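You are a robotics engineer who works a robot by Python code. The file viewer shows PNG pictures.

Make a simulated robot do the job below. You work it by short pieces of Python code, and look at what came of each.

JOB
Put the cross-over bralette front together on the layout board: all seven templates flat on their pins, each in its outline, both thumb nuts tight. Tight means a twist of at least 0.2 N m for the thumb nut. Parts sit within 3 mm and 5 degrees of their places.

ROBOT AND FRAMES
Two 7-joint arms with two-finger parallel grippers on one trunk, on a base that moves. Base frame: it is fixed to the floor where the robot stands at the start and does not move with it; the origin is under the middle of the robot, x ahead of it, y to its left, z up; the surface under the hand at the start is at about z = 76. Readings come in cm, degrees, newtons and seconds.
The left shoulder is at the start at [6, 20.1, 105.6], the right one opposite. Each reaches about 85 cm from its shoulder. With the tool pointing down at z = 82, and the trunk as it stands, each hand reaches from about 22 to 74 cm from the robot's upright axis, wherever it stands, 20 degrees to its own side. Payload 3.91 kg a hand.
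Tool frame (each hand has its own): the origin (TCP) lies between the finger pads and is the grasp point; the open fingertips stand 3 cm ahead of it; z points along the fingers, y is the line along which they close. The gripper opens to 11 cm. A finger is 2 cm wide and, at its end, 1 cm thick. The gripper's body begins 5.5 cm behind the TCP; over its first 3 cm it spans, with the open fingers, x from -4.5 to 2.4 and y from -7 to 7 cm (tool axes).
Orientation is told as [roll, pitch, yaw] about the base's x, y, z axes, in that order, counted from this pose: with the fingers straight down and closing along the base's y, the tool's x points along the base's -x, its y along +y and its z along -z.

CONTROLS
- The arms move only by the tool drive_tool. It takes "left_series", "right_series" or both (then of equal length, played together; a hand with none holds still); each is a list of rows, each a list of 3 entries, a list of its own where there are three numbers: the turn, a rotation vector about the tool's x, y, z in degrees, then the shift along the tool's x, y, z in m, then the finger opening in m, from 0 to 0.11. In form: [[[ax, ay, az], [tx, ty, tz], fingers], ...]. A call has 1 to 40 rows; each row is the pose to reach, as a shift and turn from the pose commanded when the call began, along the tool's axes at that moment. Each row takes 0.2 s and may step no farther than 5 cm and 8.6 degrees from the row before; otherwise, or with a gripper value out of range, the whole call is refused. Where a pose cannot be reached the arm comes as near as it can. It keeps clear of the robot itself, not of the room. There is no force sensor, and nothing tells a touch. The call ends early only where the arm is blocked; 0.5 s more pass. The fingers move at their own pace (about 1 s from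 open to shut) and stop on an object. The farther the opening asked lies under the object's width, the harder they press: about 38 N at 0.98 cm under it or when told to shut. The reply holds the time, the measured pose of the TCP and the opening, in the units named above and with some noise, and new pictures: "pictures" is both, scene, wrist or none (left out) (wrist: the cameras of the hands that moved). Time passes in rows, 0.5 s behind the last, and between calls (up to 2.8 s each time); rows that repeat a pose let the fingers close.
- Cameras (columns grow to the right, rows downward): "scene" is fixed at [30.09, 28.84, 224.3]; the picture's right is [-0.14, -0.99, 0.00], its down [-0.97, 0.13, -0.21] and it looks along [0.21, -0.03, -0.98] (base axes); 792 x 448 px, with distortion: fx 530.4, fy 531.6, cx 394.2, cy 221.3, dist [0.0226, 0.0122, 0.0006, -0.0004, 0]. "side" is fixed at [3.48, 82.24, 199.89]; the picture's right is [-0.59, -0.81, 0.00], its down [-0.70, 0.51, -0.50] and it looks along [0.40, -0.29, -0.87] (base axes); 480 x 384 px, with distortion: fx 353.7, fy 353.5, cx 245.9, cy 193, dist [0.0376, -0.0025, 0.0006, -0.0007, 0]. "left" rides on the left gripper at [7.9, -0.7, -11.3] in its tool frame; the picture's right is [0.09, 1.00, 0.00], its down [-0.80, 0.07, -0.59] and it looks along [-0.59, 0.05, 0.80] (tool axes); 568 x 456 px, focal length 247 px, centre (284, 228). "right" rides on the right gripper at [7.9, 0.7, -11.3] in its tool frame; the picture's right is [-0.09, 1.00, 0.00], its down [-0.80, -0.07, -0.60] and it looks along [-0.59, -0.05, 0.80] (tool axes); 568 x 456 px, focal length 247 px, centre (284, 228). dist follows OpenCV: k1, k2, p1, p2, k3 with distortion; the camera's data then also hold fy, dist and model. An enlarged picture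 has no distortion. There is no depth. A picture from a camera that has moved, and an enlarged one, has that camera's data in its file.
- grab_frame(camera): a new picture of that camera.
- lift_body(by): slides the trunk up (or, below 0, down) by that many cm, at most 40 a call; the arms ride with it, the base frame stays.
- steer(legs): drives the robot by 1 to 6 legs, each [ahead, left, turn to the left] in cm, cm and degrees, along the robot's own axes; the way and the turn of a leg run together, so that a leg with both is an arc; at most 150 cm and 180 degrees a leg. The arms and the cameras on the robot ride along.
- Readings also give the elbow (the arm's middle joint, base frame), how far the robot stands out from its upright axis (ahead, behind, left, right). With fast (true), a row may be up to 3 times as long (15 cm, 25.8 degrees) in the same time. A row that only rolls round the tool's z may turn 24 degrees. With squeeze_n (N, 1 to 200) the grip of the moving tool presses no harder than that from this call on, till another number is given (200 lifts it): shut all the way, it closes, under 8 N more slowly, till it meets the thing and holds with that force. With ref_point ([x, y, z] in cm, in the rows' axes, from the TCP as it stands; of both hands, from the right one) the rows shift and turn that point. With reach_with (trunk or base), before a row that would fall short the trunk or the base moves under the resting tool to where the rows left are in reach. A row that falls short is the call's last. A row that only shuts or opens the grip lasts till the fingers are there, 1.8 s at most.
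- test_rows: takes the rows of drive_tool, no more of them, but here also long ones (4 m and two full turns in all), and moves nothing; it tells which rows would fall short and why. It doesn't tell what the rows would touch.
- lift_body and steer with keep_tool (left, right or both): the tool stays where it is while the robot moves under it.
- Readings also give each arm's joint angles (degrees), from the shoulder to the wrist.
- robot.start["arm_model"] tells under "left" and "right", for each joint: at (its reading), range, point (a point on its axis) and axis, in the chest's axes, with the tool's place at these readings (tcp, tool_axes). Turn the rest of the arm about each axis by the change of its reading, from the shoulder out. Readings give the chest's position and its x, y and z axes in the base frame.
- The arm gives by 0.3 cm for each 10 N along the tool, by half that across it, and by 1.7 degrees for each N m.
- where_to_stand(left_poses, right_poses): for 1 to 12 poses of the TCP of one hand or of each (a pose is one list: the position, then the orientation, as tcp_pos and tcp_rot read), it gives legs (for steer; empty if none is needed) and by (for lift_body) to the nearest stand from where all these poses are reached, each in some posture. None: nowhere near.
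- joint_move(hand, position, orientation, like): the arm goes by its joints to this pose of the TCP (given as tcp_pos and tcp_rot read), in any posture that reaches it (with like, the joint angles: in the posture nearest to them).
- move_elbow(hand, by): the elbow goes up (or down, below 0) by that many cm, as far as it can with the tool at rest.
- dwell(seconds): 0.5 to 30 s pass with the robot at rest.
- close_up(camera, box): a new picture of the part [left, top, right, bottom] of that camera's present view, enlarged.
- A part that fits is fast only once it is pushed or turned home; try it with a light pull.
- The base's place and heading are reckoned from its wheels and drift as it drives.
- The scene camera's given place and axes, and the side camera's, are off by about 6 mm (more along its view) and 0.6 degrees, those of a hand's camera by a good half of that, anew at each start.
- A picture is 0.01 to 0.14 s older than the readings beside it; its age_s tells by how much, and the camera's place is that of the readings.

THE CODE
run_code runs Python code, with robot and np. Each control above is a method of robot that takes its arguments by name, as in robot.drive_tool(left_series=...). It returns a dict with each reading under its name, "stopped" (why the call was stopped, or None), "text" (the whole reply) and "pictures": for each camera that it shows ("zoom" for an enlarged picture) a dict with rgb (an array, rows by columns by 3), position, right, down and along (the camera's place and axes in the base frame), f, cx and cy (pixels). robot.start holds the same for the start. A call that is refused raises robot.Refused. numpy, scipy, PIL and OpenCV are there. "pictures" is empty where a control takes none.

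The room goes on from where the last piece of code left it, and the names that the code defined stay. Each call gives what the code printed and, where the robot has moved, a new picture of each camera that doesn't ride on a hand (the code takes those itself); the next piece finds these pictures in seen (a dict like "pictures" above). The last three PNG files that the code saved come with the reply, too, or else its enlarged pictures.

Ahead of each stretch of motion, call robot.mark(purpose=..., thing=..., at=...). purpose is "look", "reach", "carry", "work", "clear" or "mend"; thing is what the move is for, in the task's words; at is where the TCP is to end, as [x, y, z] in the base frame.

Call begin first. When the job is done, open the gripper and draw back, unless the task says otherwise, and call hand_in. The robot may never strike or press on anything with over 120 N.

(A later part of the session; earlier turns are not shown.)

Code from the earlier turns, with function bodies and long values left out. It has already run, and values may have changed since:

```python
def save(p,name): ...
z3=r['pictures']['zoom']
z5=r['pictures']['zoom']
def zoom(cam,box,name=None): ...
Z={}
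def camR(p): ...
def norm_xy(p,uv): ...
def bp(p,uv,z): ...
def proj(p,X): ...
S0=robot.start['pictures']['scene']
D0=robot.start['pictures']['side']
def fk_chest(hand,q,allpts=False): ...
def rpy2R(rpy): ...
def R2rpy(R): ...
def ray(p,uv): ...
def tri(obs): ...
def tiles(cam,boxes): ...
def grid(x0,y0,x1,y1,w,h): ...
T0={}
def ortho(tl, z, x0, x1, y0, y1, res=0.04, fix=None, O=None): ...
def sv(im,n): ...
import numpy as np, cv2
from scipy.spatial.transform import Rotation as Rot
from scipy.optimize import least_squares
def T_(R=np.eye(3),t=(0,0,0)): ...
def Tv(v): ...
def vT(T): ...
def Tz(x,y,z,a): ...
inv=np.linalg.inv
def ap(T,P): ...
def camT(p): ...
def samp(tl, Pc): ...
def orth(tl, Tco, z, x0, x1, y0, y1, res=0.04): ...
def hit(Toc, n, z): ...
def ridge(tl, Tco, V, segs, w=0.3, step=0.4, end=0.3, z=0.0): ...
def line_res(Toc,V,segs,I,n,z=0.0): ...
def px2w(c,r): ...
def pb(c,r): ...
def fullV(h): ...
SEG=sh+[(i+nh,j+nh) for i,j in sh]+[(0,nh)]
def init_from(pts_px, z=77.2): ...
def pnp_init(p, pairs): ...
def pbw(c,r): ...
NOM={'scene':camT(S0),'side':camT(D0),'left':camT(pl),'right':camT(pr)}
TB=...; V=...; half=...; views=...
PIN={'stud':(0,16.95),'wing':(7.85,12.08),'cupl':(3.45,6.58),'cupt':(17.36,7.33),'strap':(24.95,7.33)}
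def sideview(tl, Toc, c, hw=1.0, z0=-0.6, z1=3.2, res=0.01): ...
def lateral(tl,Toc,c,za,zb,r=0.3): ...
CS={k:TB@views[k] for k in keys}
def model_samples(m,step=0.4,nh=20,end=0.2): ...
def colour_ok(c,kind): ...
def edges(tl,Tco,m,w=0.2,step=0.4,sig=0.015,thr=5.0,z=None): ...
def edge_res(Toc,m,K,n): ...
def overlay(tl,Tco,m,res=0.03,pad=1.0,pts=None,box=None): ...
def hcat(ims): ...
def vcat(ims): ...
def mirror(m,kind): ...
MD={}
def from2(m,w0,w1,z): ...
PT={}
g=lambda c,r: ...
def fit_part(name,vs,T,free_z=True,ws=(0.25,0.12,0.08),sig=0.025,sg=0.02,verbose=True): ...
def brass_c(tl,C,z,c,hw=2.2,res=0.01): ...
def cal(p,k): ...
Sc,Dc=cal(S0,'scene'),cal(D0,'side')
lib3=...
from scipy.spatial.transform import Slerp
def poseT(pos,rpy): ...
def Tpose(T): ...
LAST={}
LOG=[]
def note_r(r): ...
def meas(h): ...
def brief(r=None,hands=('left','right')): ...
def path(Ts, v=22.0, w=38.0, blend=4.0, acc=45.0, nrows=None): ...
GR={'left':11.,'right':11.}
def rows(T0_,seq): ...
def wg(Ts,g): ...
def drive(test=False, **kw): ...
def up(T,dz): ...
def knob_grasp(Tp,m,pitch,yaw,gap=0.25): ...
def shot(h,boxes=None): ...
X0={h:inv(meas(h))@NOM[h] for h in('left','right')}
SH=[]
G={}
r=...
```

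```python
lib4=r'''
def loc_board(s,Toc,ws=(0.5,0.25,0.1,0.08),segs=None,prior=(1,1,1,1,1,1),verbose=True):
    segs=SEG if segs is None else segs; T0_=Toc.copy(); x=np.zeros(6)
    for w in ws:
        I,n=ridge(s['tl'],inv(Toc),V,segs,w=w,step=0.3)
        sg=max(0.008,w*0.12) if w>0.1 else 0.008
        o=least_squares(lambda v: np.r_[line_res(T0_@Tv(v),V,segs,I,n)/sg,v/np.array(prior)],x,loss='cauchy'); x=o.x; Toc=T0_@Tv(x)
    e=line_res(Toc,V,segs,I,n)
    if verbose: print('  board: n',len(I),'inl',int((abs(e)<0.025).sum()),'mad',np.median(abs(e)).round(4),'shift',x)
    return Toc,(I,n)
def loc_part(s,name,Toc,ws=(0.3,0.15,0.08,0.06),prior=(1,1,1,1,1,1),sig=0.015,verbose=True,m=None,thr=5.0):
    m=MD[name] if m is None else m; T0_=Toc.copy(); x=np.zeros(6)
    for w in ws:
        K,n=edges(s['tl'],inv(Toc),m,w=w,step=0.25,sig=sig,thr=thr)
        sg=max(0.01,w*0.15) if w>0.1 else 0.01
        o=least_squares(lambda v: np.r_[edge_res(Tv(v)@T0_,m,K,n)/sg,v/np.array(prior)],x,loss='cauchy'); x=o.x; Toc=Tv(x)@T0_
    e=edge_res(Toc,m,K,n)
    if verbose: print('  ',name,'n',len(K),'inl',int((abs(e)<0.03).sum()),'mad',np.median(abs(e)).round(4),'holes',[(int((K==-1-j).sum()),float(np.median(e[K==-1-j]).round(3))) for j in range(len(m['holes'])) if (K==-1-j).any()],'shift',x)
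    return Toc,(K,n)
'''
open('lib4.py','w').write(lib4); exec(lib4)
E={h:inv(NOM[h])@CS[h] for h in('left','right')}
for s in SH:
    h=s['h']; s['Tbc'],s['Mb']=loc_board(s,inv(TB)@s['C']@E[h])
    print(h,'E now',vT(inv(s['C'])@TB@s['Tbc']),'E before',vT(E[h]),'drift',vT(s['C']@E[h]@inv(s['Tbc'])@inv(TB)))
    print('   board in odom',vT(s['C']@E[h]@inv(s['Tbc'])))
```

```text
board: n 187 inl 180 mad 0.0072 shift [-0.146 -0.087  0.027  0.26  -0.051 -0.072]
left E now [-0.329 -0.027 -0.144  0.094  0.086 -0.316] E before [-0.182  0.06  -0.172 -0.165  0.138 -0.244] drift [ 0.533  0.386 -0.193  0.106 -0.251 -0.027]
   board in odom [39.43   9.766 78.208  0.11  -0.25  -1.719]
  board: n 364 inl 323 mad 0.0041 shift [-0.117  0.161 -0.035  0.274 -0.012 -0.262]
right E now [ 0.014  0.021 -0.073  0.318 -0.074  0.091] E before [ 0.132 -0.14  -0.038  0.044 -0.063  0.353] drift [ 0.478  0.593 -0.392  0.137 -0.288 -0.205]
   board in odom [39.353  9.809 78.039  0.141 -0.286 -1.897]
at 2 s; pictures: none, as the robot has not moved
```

```python
DR=Tz(0.15,0.25,0,0)   # world -> odometry frame at this stand
HV={}
a={}
for n,h in(('purple','right'),('pink','left')):
    HV[h]=up(DR@G[n],4.5); via=up(HV[h],5); via[0,3]-=2
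    a[h]=[meas(h),via,HV[h]]
N=max(len(path(a[h],blend=8)) for h in a)
robot.mark(purpose='reach',thing='purple and pink cup templates',at=[float(x) for x in (DR@G['purple'])[:3,3]])
r=drive(**{h:(a[h][0],wg(path(a[h],blend=8,nrows=N),4.5)) for h in a})
CMD=dict(HV)
S={h:shot(h) for h in('left','right')}; SH+=list(S.values())
sv(hcat([S[h]['full']['rgb'] for h in S]),'a.png')
ims=[]
for n,h in(('purple','right'),('pink','left')):
    s=S[h]; print(h,'cmd err',vT(inv(CMD[h])@meas(h)),'X',vT(inv(s['T'])@s['C']))
    s['Toc'],s['Mp']=loc_part(s,n,inv(DR@PT[n])@s['C']@E[h],ws=(0.6,0.3,0.15,0.08,0.06)); s['part']=n
    print('  part in odom',vT(s['C']@E[h]@inv(s['Toc'])),'expected',vT(DR@PT[n]))
    ims.append(overlay(s['tl'],inv(s['Toc']),MD[n],pts=s['Mp'][1]))
sv(hcat(ims),'b.png')
```

```text
t 5.5 base [12.22, 15.18, -0.8] chest [12.38, 15.27, 105.6]
  left [84.8, 44.0, 84.73] [-0.2, -15.1, 7.0] open 4.47 q [7.8, 70.2, 0.8, 37.4, -23.9, 55.8, 7.7] elb [49.55, 43.06, 114.9]
  right [83.05, -5.58, 84.75] [-0.2, -14.8, 2.7] open 4.46 q [-4.3, 68.4, -13.1, 47.4, -9.0, 49.8, 0.4] elb [49.27, -7.04, 118.12]
right cmd err [-0.004  0.074 -0.083  0.277  0.201  0.29 ] X [  7.646   0.635 -11.187 -27.662 -30.094  91.543]
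   purple n 157 inl 135 mad 0.0057 holes [(18, 0.005), (20, -0.009)] shift [-0.115  0.141  0.219  0.027 -0.184  0.07 ]
  part in odom [73.913 -0.091 75.943 -0.036  0.183  5.243] expected [73.786  0.038 76.163  0.     0.     5.314]
left cmd err [-0.063  0.192 -0.073  0.2   -0.1    0.   ] X [  7.673  -0.862 -11.358 -29.634 -26.908  81.69 ]
   pink n 195 inl 128 mad 0.0111 holes [(20, -0.004), (20, -0.01)] shift [-0.241  0.109 -0.139  0.353  0.153  0.03 ]
  part in odom [76.741 36.653 76.276 -0.348 -0.164  3.612] expected [76.494 36.747 76.136  0.     0.     3.642]
at 6 s; pictures: scene, side, a.png, b.png
```

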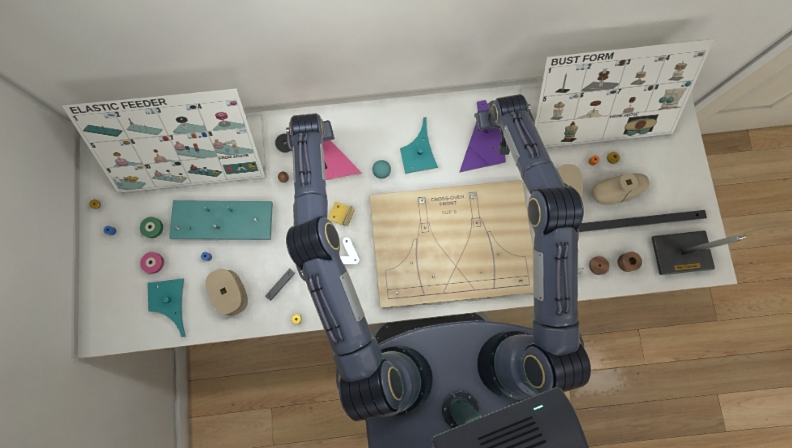

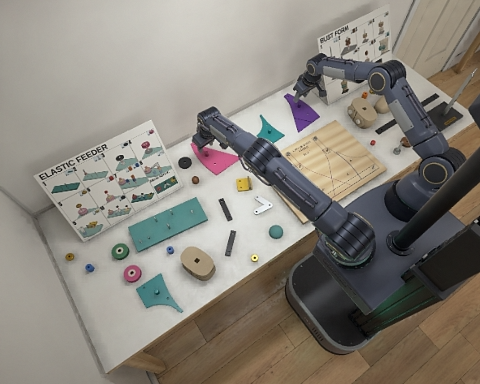

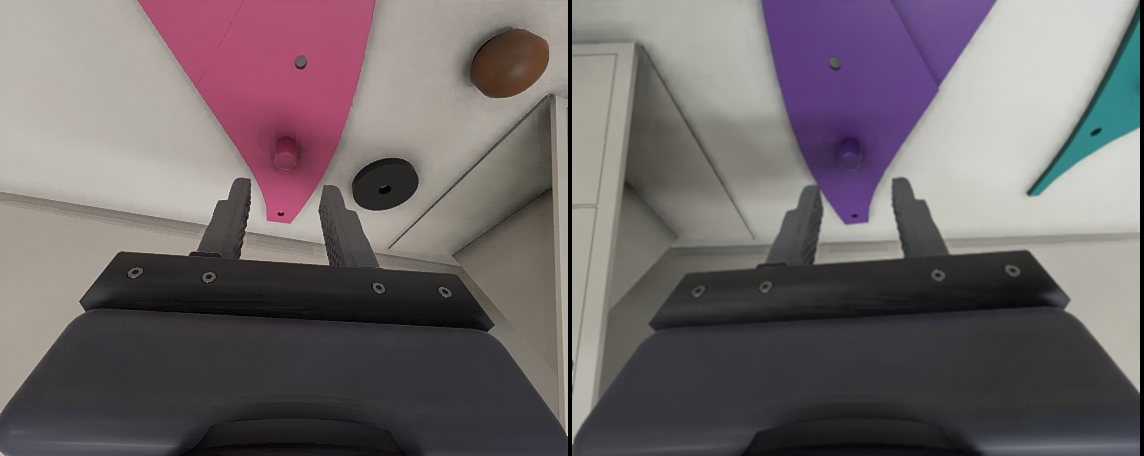

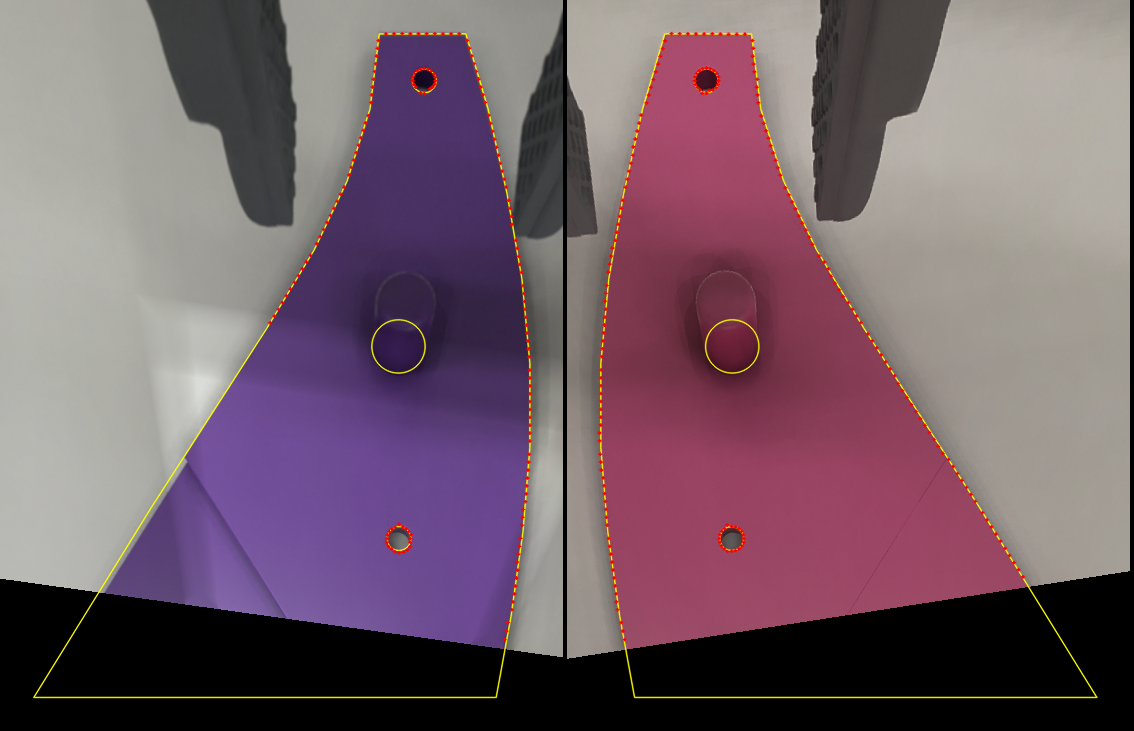

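```python
def Xavg(h):
    L=[X0[h]]+[inv(s['T'])@s['C'] for s in SH if s['h']==h]
    return T_(Rot.from_matrix([x[:3,:3] for x in L]).mean().as_matrix(),np.mean([x[:3,3] for x in L],0))
X={h:Xavg(h) for h in('left','right')}
def tipview(tl,Xh,y,hw=1.0,res=0.005,x=1.0):
    # plane x=const of the tool, seen along -x: columns y, rows z
    Y,Zz=np.meshgrid(np.arange(y-hw,y+hw,res),np.arange(3+0.6,3-1.4,-res))
    im=np.nan_to_num(samp(tl,ap(inv(Xh),np.stack([np.full_like(Y,x),Y,Zz],-1)))); im=(255*(im/255)**0.6).clip(0,255).astype(np.uint8).copy()
    cv2.line(im,(int(hw/res),0),(int(hw/res),im.shape[0]),(255,0,0),1); cv2.line(im,(0,int(0.6/res)),(im.shape[1],int(0.6/res)),(255,0,0),1); return im
TIP={}
for h in('left','right'):
    TIP[h]=[zoom(h,[x,140,x+95,216]) for x in (195,280)]
rowsi=[]
for h in('left','right'):
    rowsi.append(hcat([tipview(T0[h],X[h],-5.5),tipview(TIP[h],X[h],-2.25),tipview(TIP[h],X[h],2.25),tipview(T0[h],X[h],5.5)]))
sv(vcat(rowsi),'a.png')
sv(vcat([hcat([t['rgb'] for t in TIP[h]]) for h in TIP]),'b.png')
```

```text
at 6 s; pictures: a.png, b.png
```

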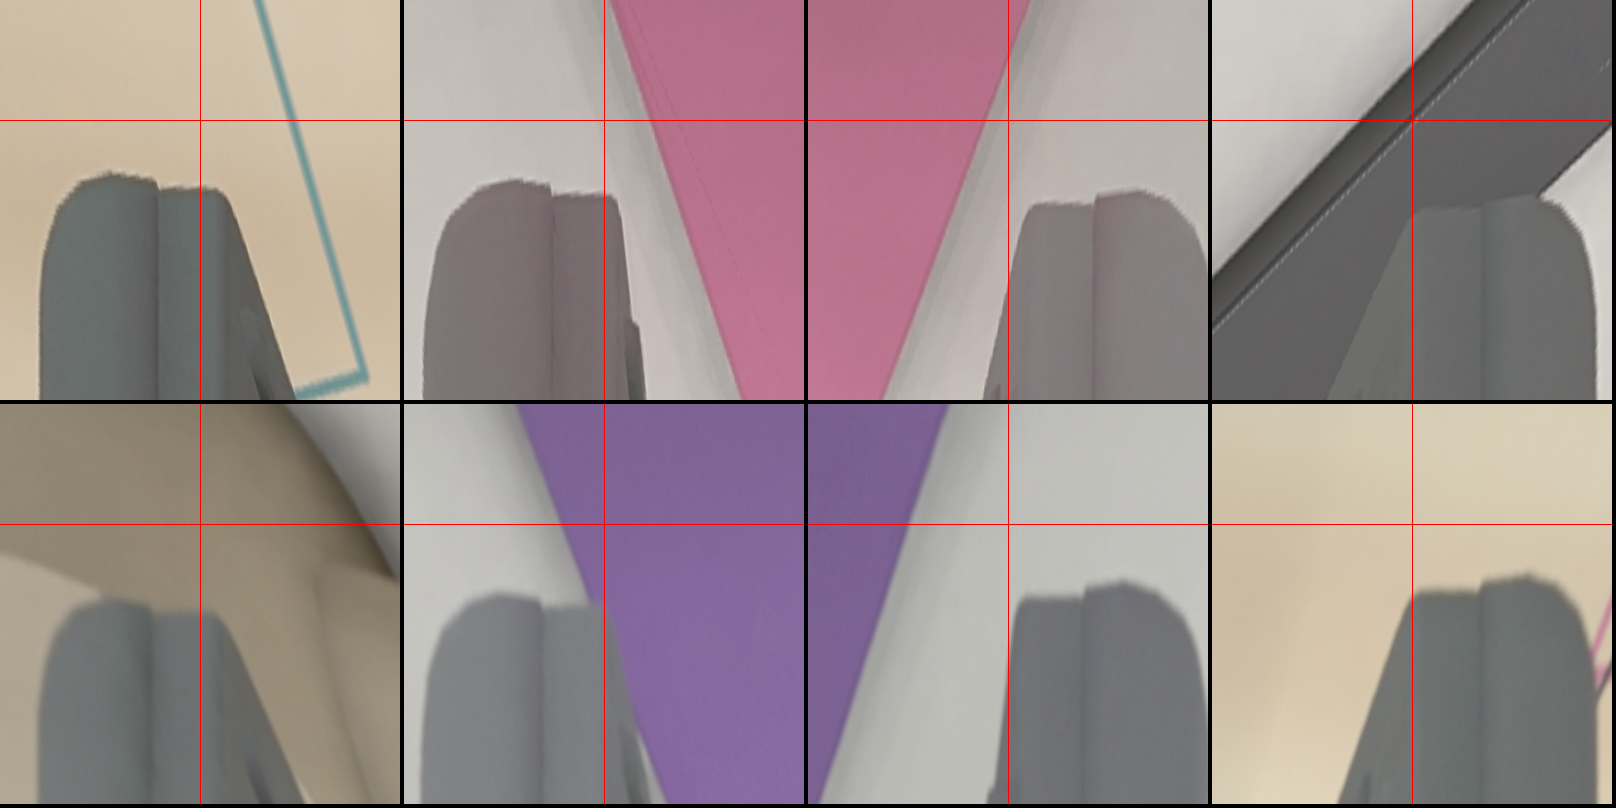

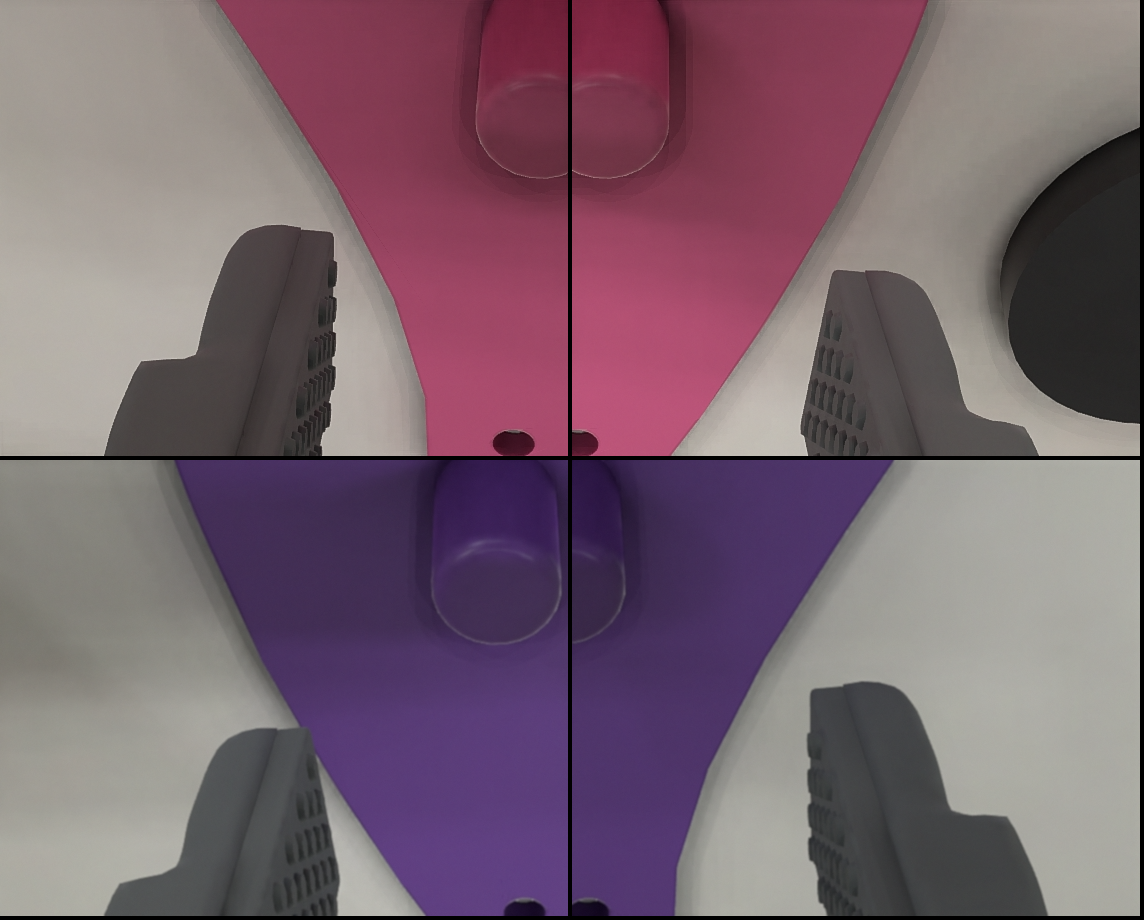

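```python
FP={'left':[(-5.5,-5.71,2.665),(-2.25,-2.505,2.63),(2.25,2.68,2.58),(5.5,5.85,2.565)],'right':[(-5.5,-5.74,2.55),(-2.25,-2.555,2.59),(2.25,2.63,2.635),(5.5,5.84,2.665)]}
FN={h:[(g,(lambda n:n/n[2])(ap(inv(X[h]),[1.0,y,z]))) for g,y,z in FP[h]] for h in FP}
OBS=[] # (hand, stand, object, T_obj_cam, given camera pose, tcp reading)
OBS+=[('left',0,'board',views['left'],NOM['left'],poseT(robot.start['left_tcp_pos'],robot.start['left_tcp_rot'])),('right',0,'board',views['right'],NOM['right'],poseT(robot.start['right_tcp_pos'],robot.start['right_tcp_rot']))]
OBS+=[(s['h'],1,'board',s['Tbc'],s['C'],s['T']) for s in SH[:2]]+[(s['h'],1,s['part'],s['Toc'],s['C'],s['T']) for s in SH[2:4]]
def calib(verbose=True):
    global X,E,XT,DRS,KS,TBo
    X={h:Xavg(h) for h in('left','right')}; ns=max(o[1] for o in OBS)
    def un(x):
        return {'left':Tv(x[:6]),'right':Tv(x[6:12])},x[12:15],x[15],[Tz(x[20+4*i],x[21+4*i],0,x[22+4*i]) for i in range(ns)],Tz(*x[16:20])
    def f(x,show=False):
        Eh,fc,k,D,W=un(x); D=[np.eye(4)]+D; out=[]
        for h in Eh:
            out.append(vT(Eh[h])/[.2,.2,.2,.25,.25,.25])
            for g,n in FN[h]:
                p=ap(inv(X[h]@Eh[h]),[0.88+fc[0],g+np.sign(g)*(0.39+fc[1]),2.9+fc[2]]); out.append((p[:2]/p[2]-n[:2])*15/0.015)
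        out+= [fc/[0.07,0.1,0.05],[k/0.01],x[16:20]/[.5,.5,.5,.5],x[20:]/1.0]
        for h,st,ob,Toc,C,Tr in OBS:
            Tw=(TB if ob=='board' else PT[ob])@Toc; Tw=inv(TB)@Tw; Tw[:3,3]*=1+k; Tw=D[st]@TB@W@Tw
            Tt=Tw@inv(X[h]@Eh[h]); sg=np.array([.1,.1,.1,.17,.17,.17])*(1 if ob=='board' else 1.6)
            e1=vT(inv(Tt)@C@inv(X[h])); e2=vT(inv(Tt)@Tr); out+=[e1/sg,e2/sg]
            if show: print(h,st,ob,e1,e2)
        return np.concatenate(out)
    x=least_squares(f,np.zeros(20+4*ns),loss='soft_l1',f_scale=2).x
    E,fc,KS,D,W=un(x); XT={h:X[h]@E[h] for h in E}; DRS=[d@TB@W@inv(TB) for d in [np.eye(4)]+D]
    if verbose:
        if verbose>1: f(x,True)
        print('E',vT(E['left']),vT(E['right']),'fc',fc,'k',round(KS,4)); print('board in odom',vT(DRS[-1]@TB))
calib(2)
def level(T):
    return Tz(*T[:3,3],np.degrees(np.arctan2(T[1,0],T[0,0])))
def seen_pose(s,Toc,Tc,piv):
    # object pose in the frame in which the tool is at Tc; levelled about the pivot
    T=Tc@XT[s['h']]@inv(Toc); L=level(T); L[:3,3]+=ap(T,piv)-ap(L,piv); return L,T
for n,h in(('purple','right'),('pink','left')):
    L,T=seen_pose(S[h],S[h]['Toc'],CMD[h],[*MD[n]['knob'],0.6]); print(n,vT(T)); G[n]=knob_grasp(L,MD[n],15,3 if h=='right' else 7); print(Tpose(G[n]),Tpose(CMD[h]))
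```

```text
left 0 board [ 0.024  0.024  0.11  -0.003  0.126  0.066] [ 0.013 -0.006  0.047 -0.009  0.118  0.01 ]
right 0 board [-0.034  0.018 -0.088  0.056  0.062 -0.085] [-0.007 -0.043 -0.009  0.023  0.144  0.079]
left 1 board [ 0.036 -0.002  0.002 -0.111 -0.125  0.073] [-0.032 -0.058  0.047 -0.156 -0.081 -0.011]
right 1 board [ 0.095 -0.044 -0.    -0.083 -0.226  0.1  ] [ 0.017 -0.013  0.04  -0.073 -0.242 -0.085]
left 1 pink [-0.148  0.073 -0.092  0.361 -0.006 -0.02 ] [-0.07   0.159 -0.074  0.411 -0.042  0.12 ]
right 1 purple [-0.118  0.014  0.021  0.115  0.244 -0.047] [-0.068  0.043 -0.099  0.138  0.178 -0.025]
E [-0.131 -0.042 -0.031 -0.04   0.138 -0.219] [-0.024 -0.003  0.021  0.1   -0.035  0.212] fc [ 0.018  0.005 -0.013] k 0.0049
board in odom [39.363  9.537 77.939  0.     0.    -1.667]
purple [73.959 -0.349 75.999  0.054 -0.022  5.679]
[ 83.28   -5.979  80.003   0.    -15.      3.   ] [ 83.071  -5.653  84.669   0.    -15.      3.   ]
pink [76.613 36.627 75.969 -0.177  0.042  3.497]
[ 84.918  43.664  79.948   0.    -15.      7.   ] [ 84.782  43.804  84.643   0.    -15.      7.   ]
at 6 s; pictures: none, as the robot has not moved
```

```python
kk=1.0045
half=half*kk; V=fullV(half); PIN={n:tuple(np.array(p)*kk) for n,p in PIN.items()}
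for n in MD:
    if n.startswith('strap'): continue
    m=dict(MD[n]); m['poly']=m['poly']*kk; m['holes']=[(np.array(c)*kk,r) for c,r in m['holes']]
    if 'knob' in m: m['knob']=m['knob']*kk
    MD[n]=m
MD['strap1']['holes']=[(np.array([3.9,0]),0.36),(np.array([-3.9,0]),0.36)]
def sc(T): T=T.copy(); T[:3,3]*=kk; return T
Wn=DRS[0]@TB
PT={n:Wn@sc(inv(TB)@PT[n]) for n in PT}; CS={k:Wn@sc(inv(TB)@CS[k]) for k in CS}
NUT={'near':np.array([36.52,54.55,77.35]),'far':np.array([75.8,107.72,77.35])}
NUT={k:ap(Wn,ap(inv(TB),v)*kk) for k,v in NUT.items()}
OBS=[(h,st,ob,sc(T),C,Tr) for h,st,ob,T,C,Tr in OBS]; TB=Wn
calib(); print({n:vT(PT[n])[[0,1,2,5]] for n in PT},NUT)
a={}
for n,h in(('purple','right'),('pink','left')):
    S[h]['Toc']=sc(S[h]['Toc'])
    L,T=seen_pose(S[h],S[h]['Toc'],CMD[h],[*MD[n]['knob'],0.6]); G[n]=knob_grasp(L,MD[n],15,3 if h=='right' else 7); print(n,vT(T),Tpose(G[n]))
    mid=up(G[n],2.4)
    a[h]=(CMD[h],wg(path([CMD[h],mid,G[n]],v=8,blend=1,nrows=5),4.5)+[(G[n],0)]*2); CMD[h]=G[n]
r=drive(**a)
S={h:shot(h) for h in('left','right')}; SH+=list(S.values())
sv(hcat([S[h]['full']['rgb'] for h in S]),'a.png')
def part_guess(n,h,Tg,L): return inv(L)@Tg@XT[h]
HOLD={}
for n,h in(('purple','right'),('pink','left')):
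    s=S[h]; g0=inv(Tz(0,0,0,0))@inv(PT[n])@knob_grasp(PT[n],MD[n],15,3 if h=='right' else 7)@XT[h]
    s['Toc'],s['Mp']=loc_part(s,n,g0); HOLD[h]=s['Toc']; print('  knob base in tool',ap(XT[h]@inv(s['Toc']),[*MD[n]['knob'],0.6]))
sv(hcat([overlay(S[h]['tl'],inv(S[h]['Toc']),MD[n],pts=S[h]['Mp'][1]) for n,h in(('purple','right'),('pink','left'))]),'b.png')
```

```text
E [-0.131 -0.044 -0.027 -0.04   0.138 -0.219] [-0.024 -0.005  0.025  0.101 -0.034  0.212] fc [ 0.018  0.004 -0.011] k 0.0005
board in odom [39.363  9.534 77.928  0.     0.    -1.666]
{'pink': array([76.578, 36.526, 75.853,  3.687]), 'wingA': array([76.411,  0.172, 75.864,  3.74 ]), 'purple': array([73.886, -0.35 , 75.88 ,  5.359]), 'wingB': array([ 50.35 ,  74.867,  75.89 , 179.593]), 'strap1': array([ 59.249,  51.914,  76.16 , -12.835]), 'strap2': array([ 46.594,  58.217,  75.992, -47.63 ]), 'band': array([ 51.397, -43.863,  76.078,  -1.005])} {'near': array([36.56 , 54.629, 77.073]), 'far': array([ 75.974, 108.069,  77.073])}
purple [73.968 -0.326 75.916  0.054 -0.022  5.68 ] [ 83.333  -5.981  79.92    0.    -15.      3.   ]
pink [76.625 36.605 75.886 -0.177  0.042  3.497] [ 84.97   43.674  79.865   0.    -15.      7.   ]
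t 8.0 base [12.22, 15.18, -0.8] chest [12.39, 15.27, 105.6]
  left [84.99, 43.7, 79.9] [-0.1, -15.0, 7.0] open 1.46 q [8.9, 75.6, 0.4, 35.0, -23.9, 52.7, 7.6] elb [50.67, 42.88, 111.84]
  right [83.4, -5.85, 79.98] [-0.2, -14.6, 3.0] open 0.0 q [-2.1, 73.9, -12.7, 44.4, -8.9, 47.0, -0.5] elb [50.66, -7.3, 114.74]
   purple n 7 inl 5 mad 0.0195 holes [(6, -0.001)] shift [ 0.949 -0.375 -0.838  0.063  0.071  0.044]
  knob base in tool [1.054 0.331 2.359]
   pink n 150 inl 121 mad 0.0078 holes [(20, 0.001), (20, -0.009)] shift [-0.059 -0.065 -0.071  0.068  0.036  0.528]
  knob base in tool [ 0.207 -0.028  3.399]
at 8 s; pictures: scene, side, a.png, b.png
```

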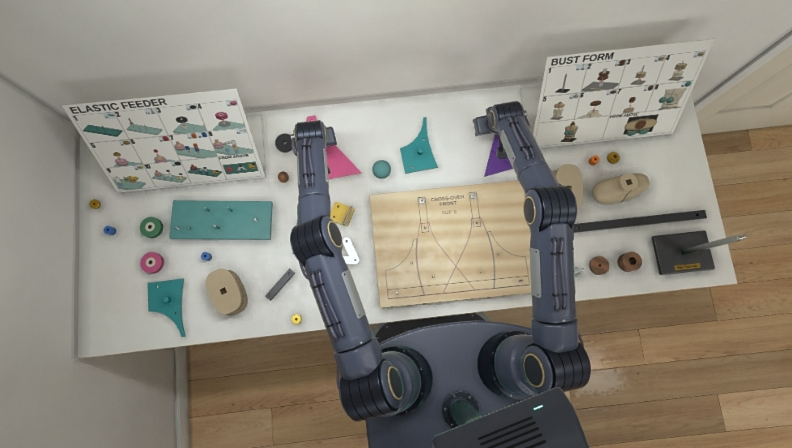

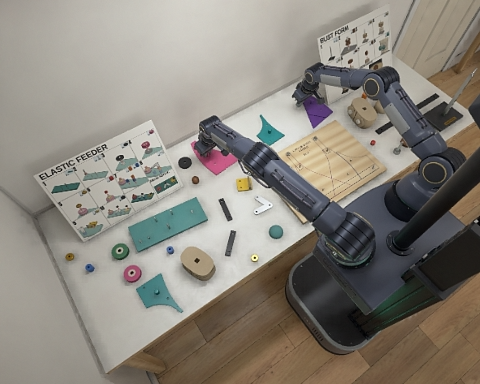

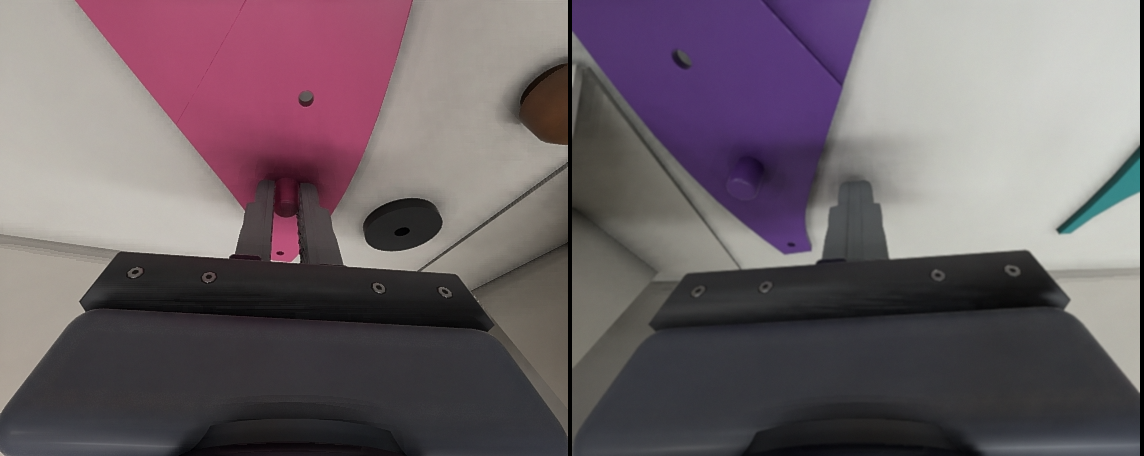

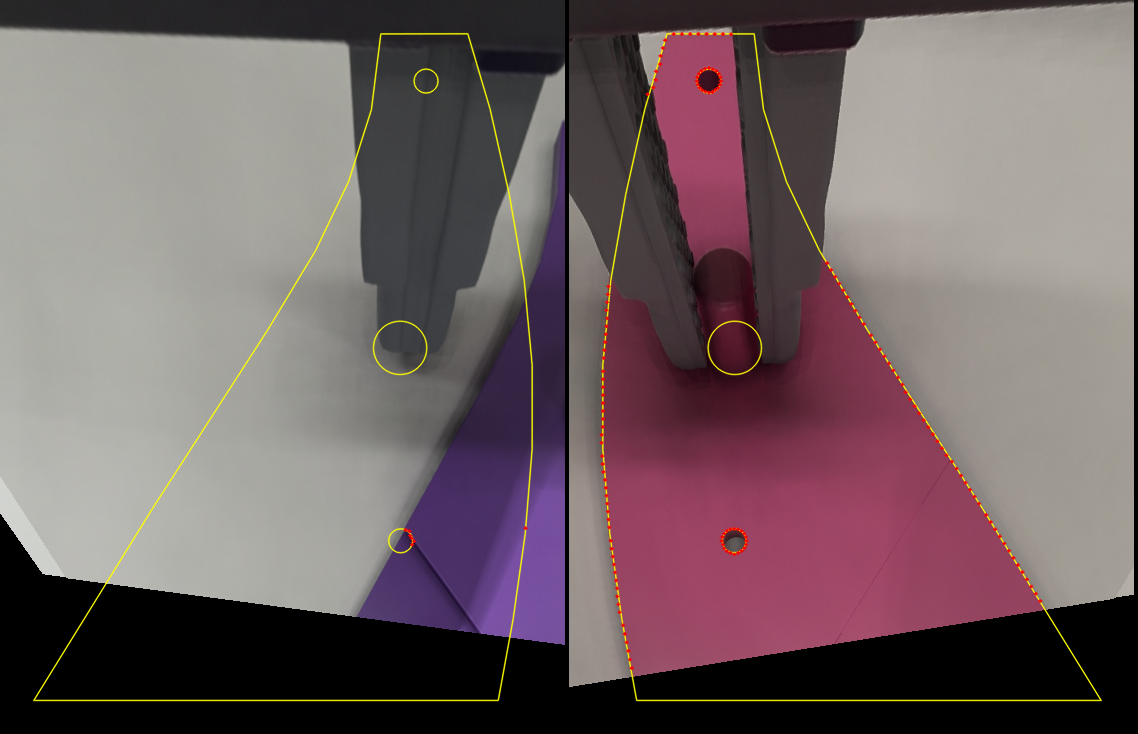

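```python
s=S['right']; Cw=CMD['right']@XT['right']
def px_on(s,Cw,uv,z):
    p=s['full']; n=np.c_[(np.array(uv,float)+0.5-[p['cx'],p['cy']])/p['f'],np.ones(len(uv))]; return hit(Cw,n,z)
w=px_on(s,Cw,[(791-572,244),(682-572,59)],76.52); print(w)
Tg=from2(MD['purple'],w[0,:2],w[1,:2],75.92)
s['Toc'],s['Mp']=loc_part(s,'purple',inv(Tg)@Cw,ws=(0.5,0.3,0.15,0.08,0.06))
Lp,T=seen_pose(s,s['Toc'],CMD['right'],[*MD['purple']['knob'],0.6]); print(vT(T),'knob',ap(T,[*MD['purple']['knob'],0.6])); print(ap(T,np.c_[MD['purple']['poly'],np.zeros(len(MD['purple']['poly']))])[:,1].min())
sv(hcat([overlay(s['tl'],inv(s['Toc']),MD['purple'],pts=s['Mp'][1]),orth(s['tl'],inv(Cw),75.92,72,100,-28,0,0.04)]),'a.png')
zoom('side',[270,20,400,140],'b.png'); zoom('scene',[450,40,640,190],'c.png')
print(LOG[-1]['text'])
```

```text
[[ 90.245 -11.728  76.52 ]
 [ 76.419 -13.032  76.52 ]]
spacing 13.88829914531139 13.814733019966575
   purple n 152 inl 115 mad 0.0102 holes [(19, 0.009), (20, -0.01)] shift [ 0.035  0.115  0.057 -0.408  0.411 -0.26 ]
[71.965 -7.149 75.862  0.438 -0.38   8.801] knob [ 82.18  -12.23   76.482]
-16.81975963714249
time: 8.0
left_tcp_pos: [84.99, 43.7, 79.9]
left_tcp_rot: [-0.1, -15.0, 7.0]
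left_opening: 1.46
left_joint angles: [8.9, 75.6, 0.4, 35.0, -23.9, 52.7, 7.6]
left_elbow: [50.67, 42.88, 111.84]
right_tcp_pos: [83.4, -5.85, 79.98]
right_tcp_rot: [-0.2, -14.6, 3.0]
right_opening: 0.0
right_joint angles: [-2.1, 73.9, -12.7, 44.4, -8.9, 47.0, -0.5]
right_elbow: [50.66, -7.3, 114.74]
left joints allow a turn about the tool's z of: [190.0, -180.0]
right joints allow a turn about the tool's z of: [190.0, -190.0]
trunk travel left (down, up): [-50.0, 9.0]
robot x, y, heading: [12.22, 15.18, -0.8]
stands out: [75.8, 28.7, 34.5, 28.7]
chest position: [12.39, 15.27, 105.6]
chest axes: [[1.0, -0.0048, -0.0033], [0.0048, 1.0, -0.0002], [0.0033, 0.0002, 1.0]]
at 8 s; pictures: a.png, b.png, c.png
```

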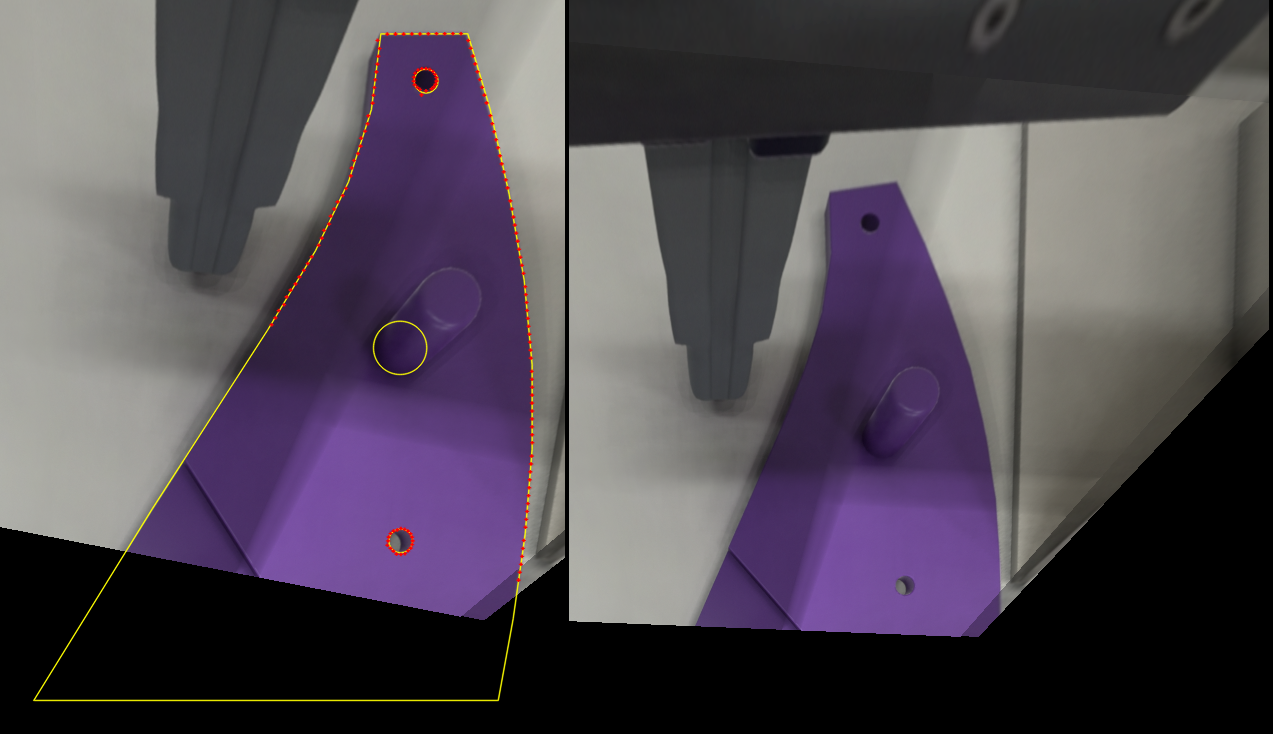

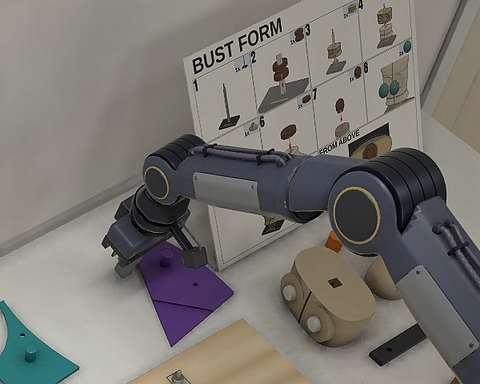

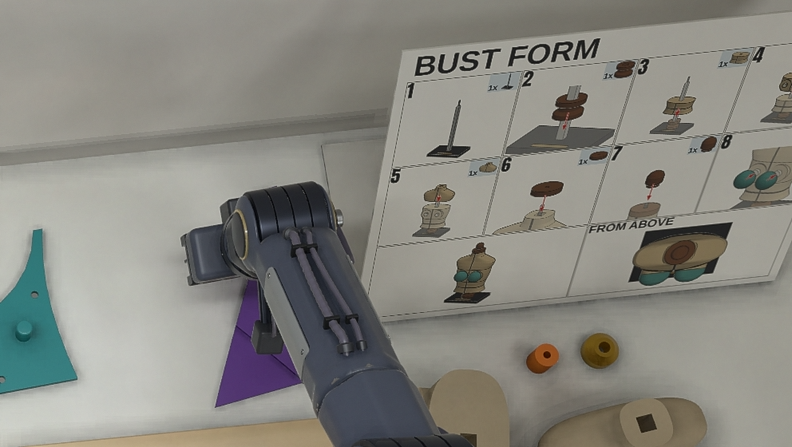

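```python
def boxpts(x,y,z,d=0.5):
    g=np.meshgrid(*[np.linspace(a,b,max(2,int((b-a)/d)+1)) for a,b in (x,y,z)],indexing='ij'); P=np.stack(g,-1).reshape(-1,3)
    m=np.zeros(len(P),bool)
    for i,(a,b) in enumerate((x,y,z)): m|=np.isclose(P[:,i],a)|np.isclose(P[:,i],b)
    return P[m]
def hull(g=4.5):
    u=np.random.default_rng(0).normal(size=(1500,3)); u/=np.linalg.norm(u,axis=1)[:,None]
    return np.vstack([boxpts((-1,1),(-g/2-1,g/2+1),(1,3)),boxpts((-1.2,1.2),(-g/2-2,g/2+2),(-5.5,1)),boxpts((-4.5,2.4),(-7,7),(-8.5,-5.5)),boxpts((-4.5,4.5),(-7,7),(-13,-8.5)),boxpts((5.5,10.5),(-3,3),(-15,-9.5)),u*7.5+[0,0,-20.5]])
from scipy.spatial import cKDTree
def quad(a,b,c,d,n=120):
    u,v=np.meshgrid(np.linspace(0,1,n),np.linspace(0,1,n)); u=u.reshape(-1,1);v=v.reshape(-1,1); a,b,c,d=map(np.array,(a,b,c,d))
    return (1-v)*((1-u)*a+u*b)+v*((1-u)*d+u*c)
cardR=cKDTree(quad((76.0,-17.7,76),(75.2,-59.8,76),(90.5,-59.6,103),(91.2,-17.4,103)))
Hh=hull()
for yaw,pitch in ((3,15),(-35,20),(-45,20),(-55,20),(-55,15),(-65,20)):
    g=knob_grasp(Lp,MD['purple'],pitch,yaw); wr=ap(g,[0,0,-20.5])
    print(yaw,pitch,'clear',[cardR.query(ap(up(g,d),Hh))[0].min().round(1) for d in (0,3,6)],'reach',np.linalg.norm(wr-[18.2,-5,105.6]).round(1))
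G['purple']=knob_grasp(Lp,MD['purple'],18,-52); Tp=TB@inv(Lp)@G['purple']; print(Tpose(G['purple']),Tpose(Tp))
hv=up(G['purple'],3.8)
mid=poseT([82.6,-7.0,84.2],[0,-16,-22])
P1=path([CMD['right'],up(CMD['right'],2.0),mid,hv],blend=2)
print([cardR.query(ap(T,Hh))[0].min().round(1) for T in P1])
drive(test=True,right=(CMD['right'],wg(P1+[G['purple'],up(G['purple'],7),up(Tp,5),Tp],4.5)))
```

```text
3 15 clear [np.float64(0.1), np.float64(0.1), np.float64(0.3)] reach 58.9
-35 20 clear [np.float64(1.2), np.float64(1.6), np.float64(1.7)] reach 58.1
-45 20 clear [np.float64(1.9), np.float64(1.9), np.float64(2.3)] reach 58.9
-55 20 clear [np.float64(2.5), np.float64(2.4), np.float64(2.5)] reach 59.9
-55 15 clear [np.float64(1.8), np.float64(2.3), np.float64(2.6)] reach 60.9
-65 20 clear [np.float64(3.0), np.float64(3.1), np.float64(2.9)] reach 61.0
[ 81.769 -11.704  79.894   0.    -18.    -52.   ] [ 48.144   3.169  81.951   0.    -18.    -62.447]
[np.float64(4.5), np.float64(4.4), np.float64(3.9), np.float64(3.4), np.float64(3.1), np.float64(3.2), np.float64(3.5), np.float64(3.3), np.float64(2.5), np.float64(2.2)]
14 rows: every row is in reach
at 8 s; pictures: scene, side
```

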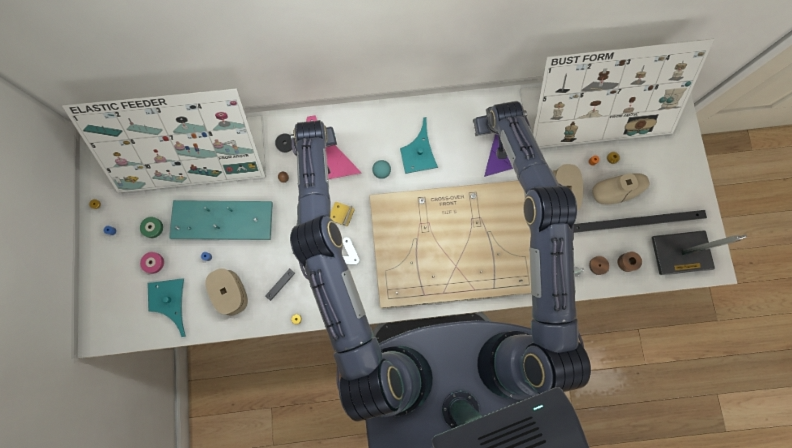

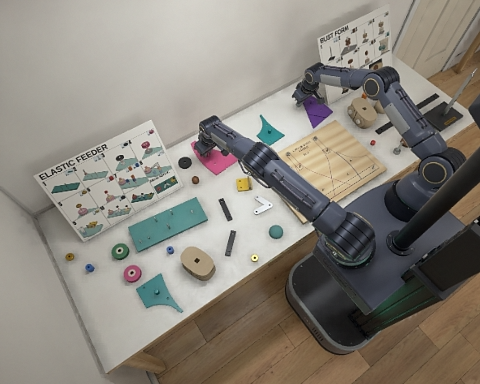

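```python
robot.mark(purpose='mend',thing='purple cup template',at=[float(x) for x in G['purple'][:3,3]])
r=drive(right=(CMD['right'],wg(P1,4.5))); CMD['right']=hv
s=shot('right'); SH.append(s); S['right']=s
s['Toc'],s['Mp']=loc_part(s,'purple',inv(Lp)@CMD['right']@XT['right'],ws=(0.5,0.3,0.15,0.08,0.06))
Lp2,T=seen_pose(s,s['Toc'],CMD['right'],[*MD['purple']['knob'],0.6]); print(vT(T),'knob',ap(T,[*MD['purple']['knob'],0.6]))
sv(hcat([s['full']['rgb'],overlay(s['tl'],inv(s['Toc']),MD['purple'],pts=s['Mp'][1])]),'a.png'); zoom('side',[270,20,400,140],'b.png')
```

```text
t 10.4 base [12.22, 15.18, -0.8] chest [12.39, 15.28, 105.6]
  right [81.76, -11.54, 83.92] [-0.1, -17.9, -52.2] open 4.51 q [-10.0, 72.4, -32.7, 46.5, -4.0, 52.7, 54.4] elb [49.5, -3.22, 116.85]
   purple n 156 inl 138 mad 0.0046 holes [(19, 0.005), (20, -0.005)] shift [ 0.132  0.268  0.174  0.044  0.41  -0.48 ]
[71.876 -7.439 75.707 -0.012 -0.412  9.28 ] knob [ 82.132 -12.429  76.379]
at 10 s; pictures: scene, side, a.png, b.png
```

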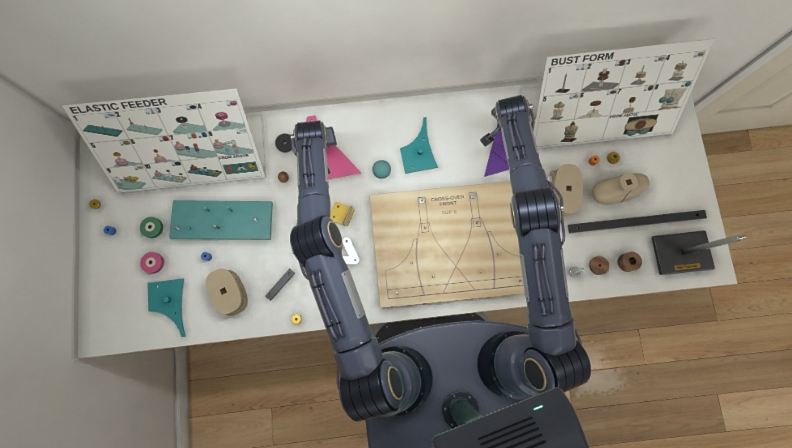

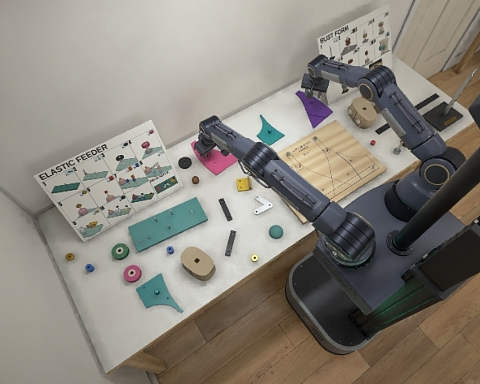

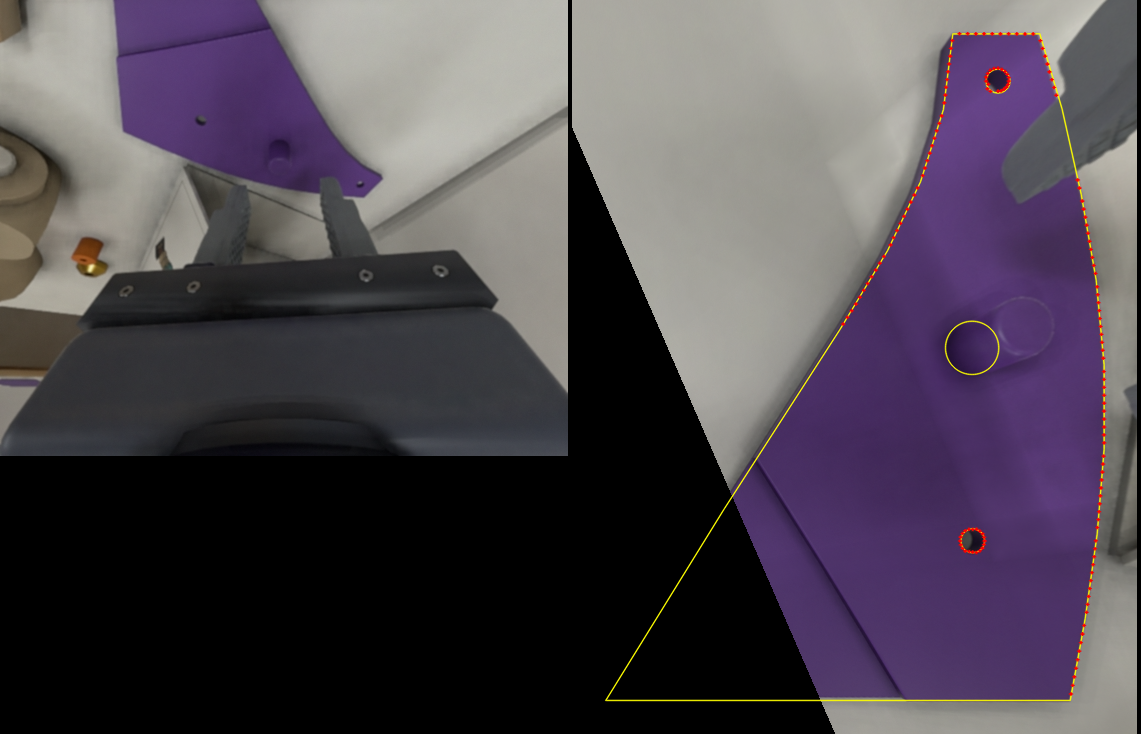

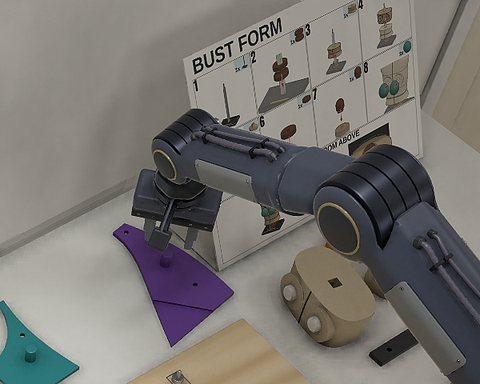

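```python
L=Lp2.copy(); L[2,3]+=0.05
G['purple']=g=knob_grasp(L,MD['purple'],18,-52); print(Tpose(g))
r=drive(right=(CMD['right'],wg(path([CMD['right'],g],v=8,nrows=4),4.5)+[(g,0)]*2)); CMD['right']=g
s=shot('right'); SH.append(s); S['right']=s
s['Toc'],s['Mp']=loc_part(s,'purple',inv(Lp2)@g@XT['right']); HOLD['right']=s['Toc']
print('  knob base in tool',ap(XT['right']@inv(s['Toc']),[*MD['purple']['knob'],0.6]),vT(g@XT['right']@inv(s['Toc'])))
sv(hcat([s['full']['rgb'],overlay(s['tl'],inv(s['Toc']),MD['purple'],pts=s['Mp'][1])]),'a.png')
```

```text
[ 81.721 -11.904  79.841   0.    -18.    -52.   ]
t 12.7 base [12.22, 15.18, -0.8] chest [12.39, 15.28, 105.6]
  right [81.73, -11.78, 79.89] [-0.2, -17.8, -52.1] open 1.49 q [-8.2, 76.4, -32.4, 45.2, -3.9, 49.7, 54.9] elb [50.71, -3.29, 114.81]
   purple n 146 inl 121 mad 0.0066 holes [(20, 0.017), (20, -0.002)] shift [-0.042 -0.09  -0.034 -0.153  0.413  0.148]
  knob base in tool [0.454 0.049 3.404] [71.898 -7.344 75.814  0.186 -0.4    9.132]
at 13 s; pictures: scene, side, a.png
```

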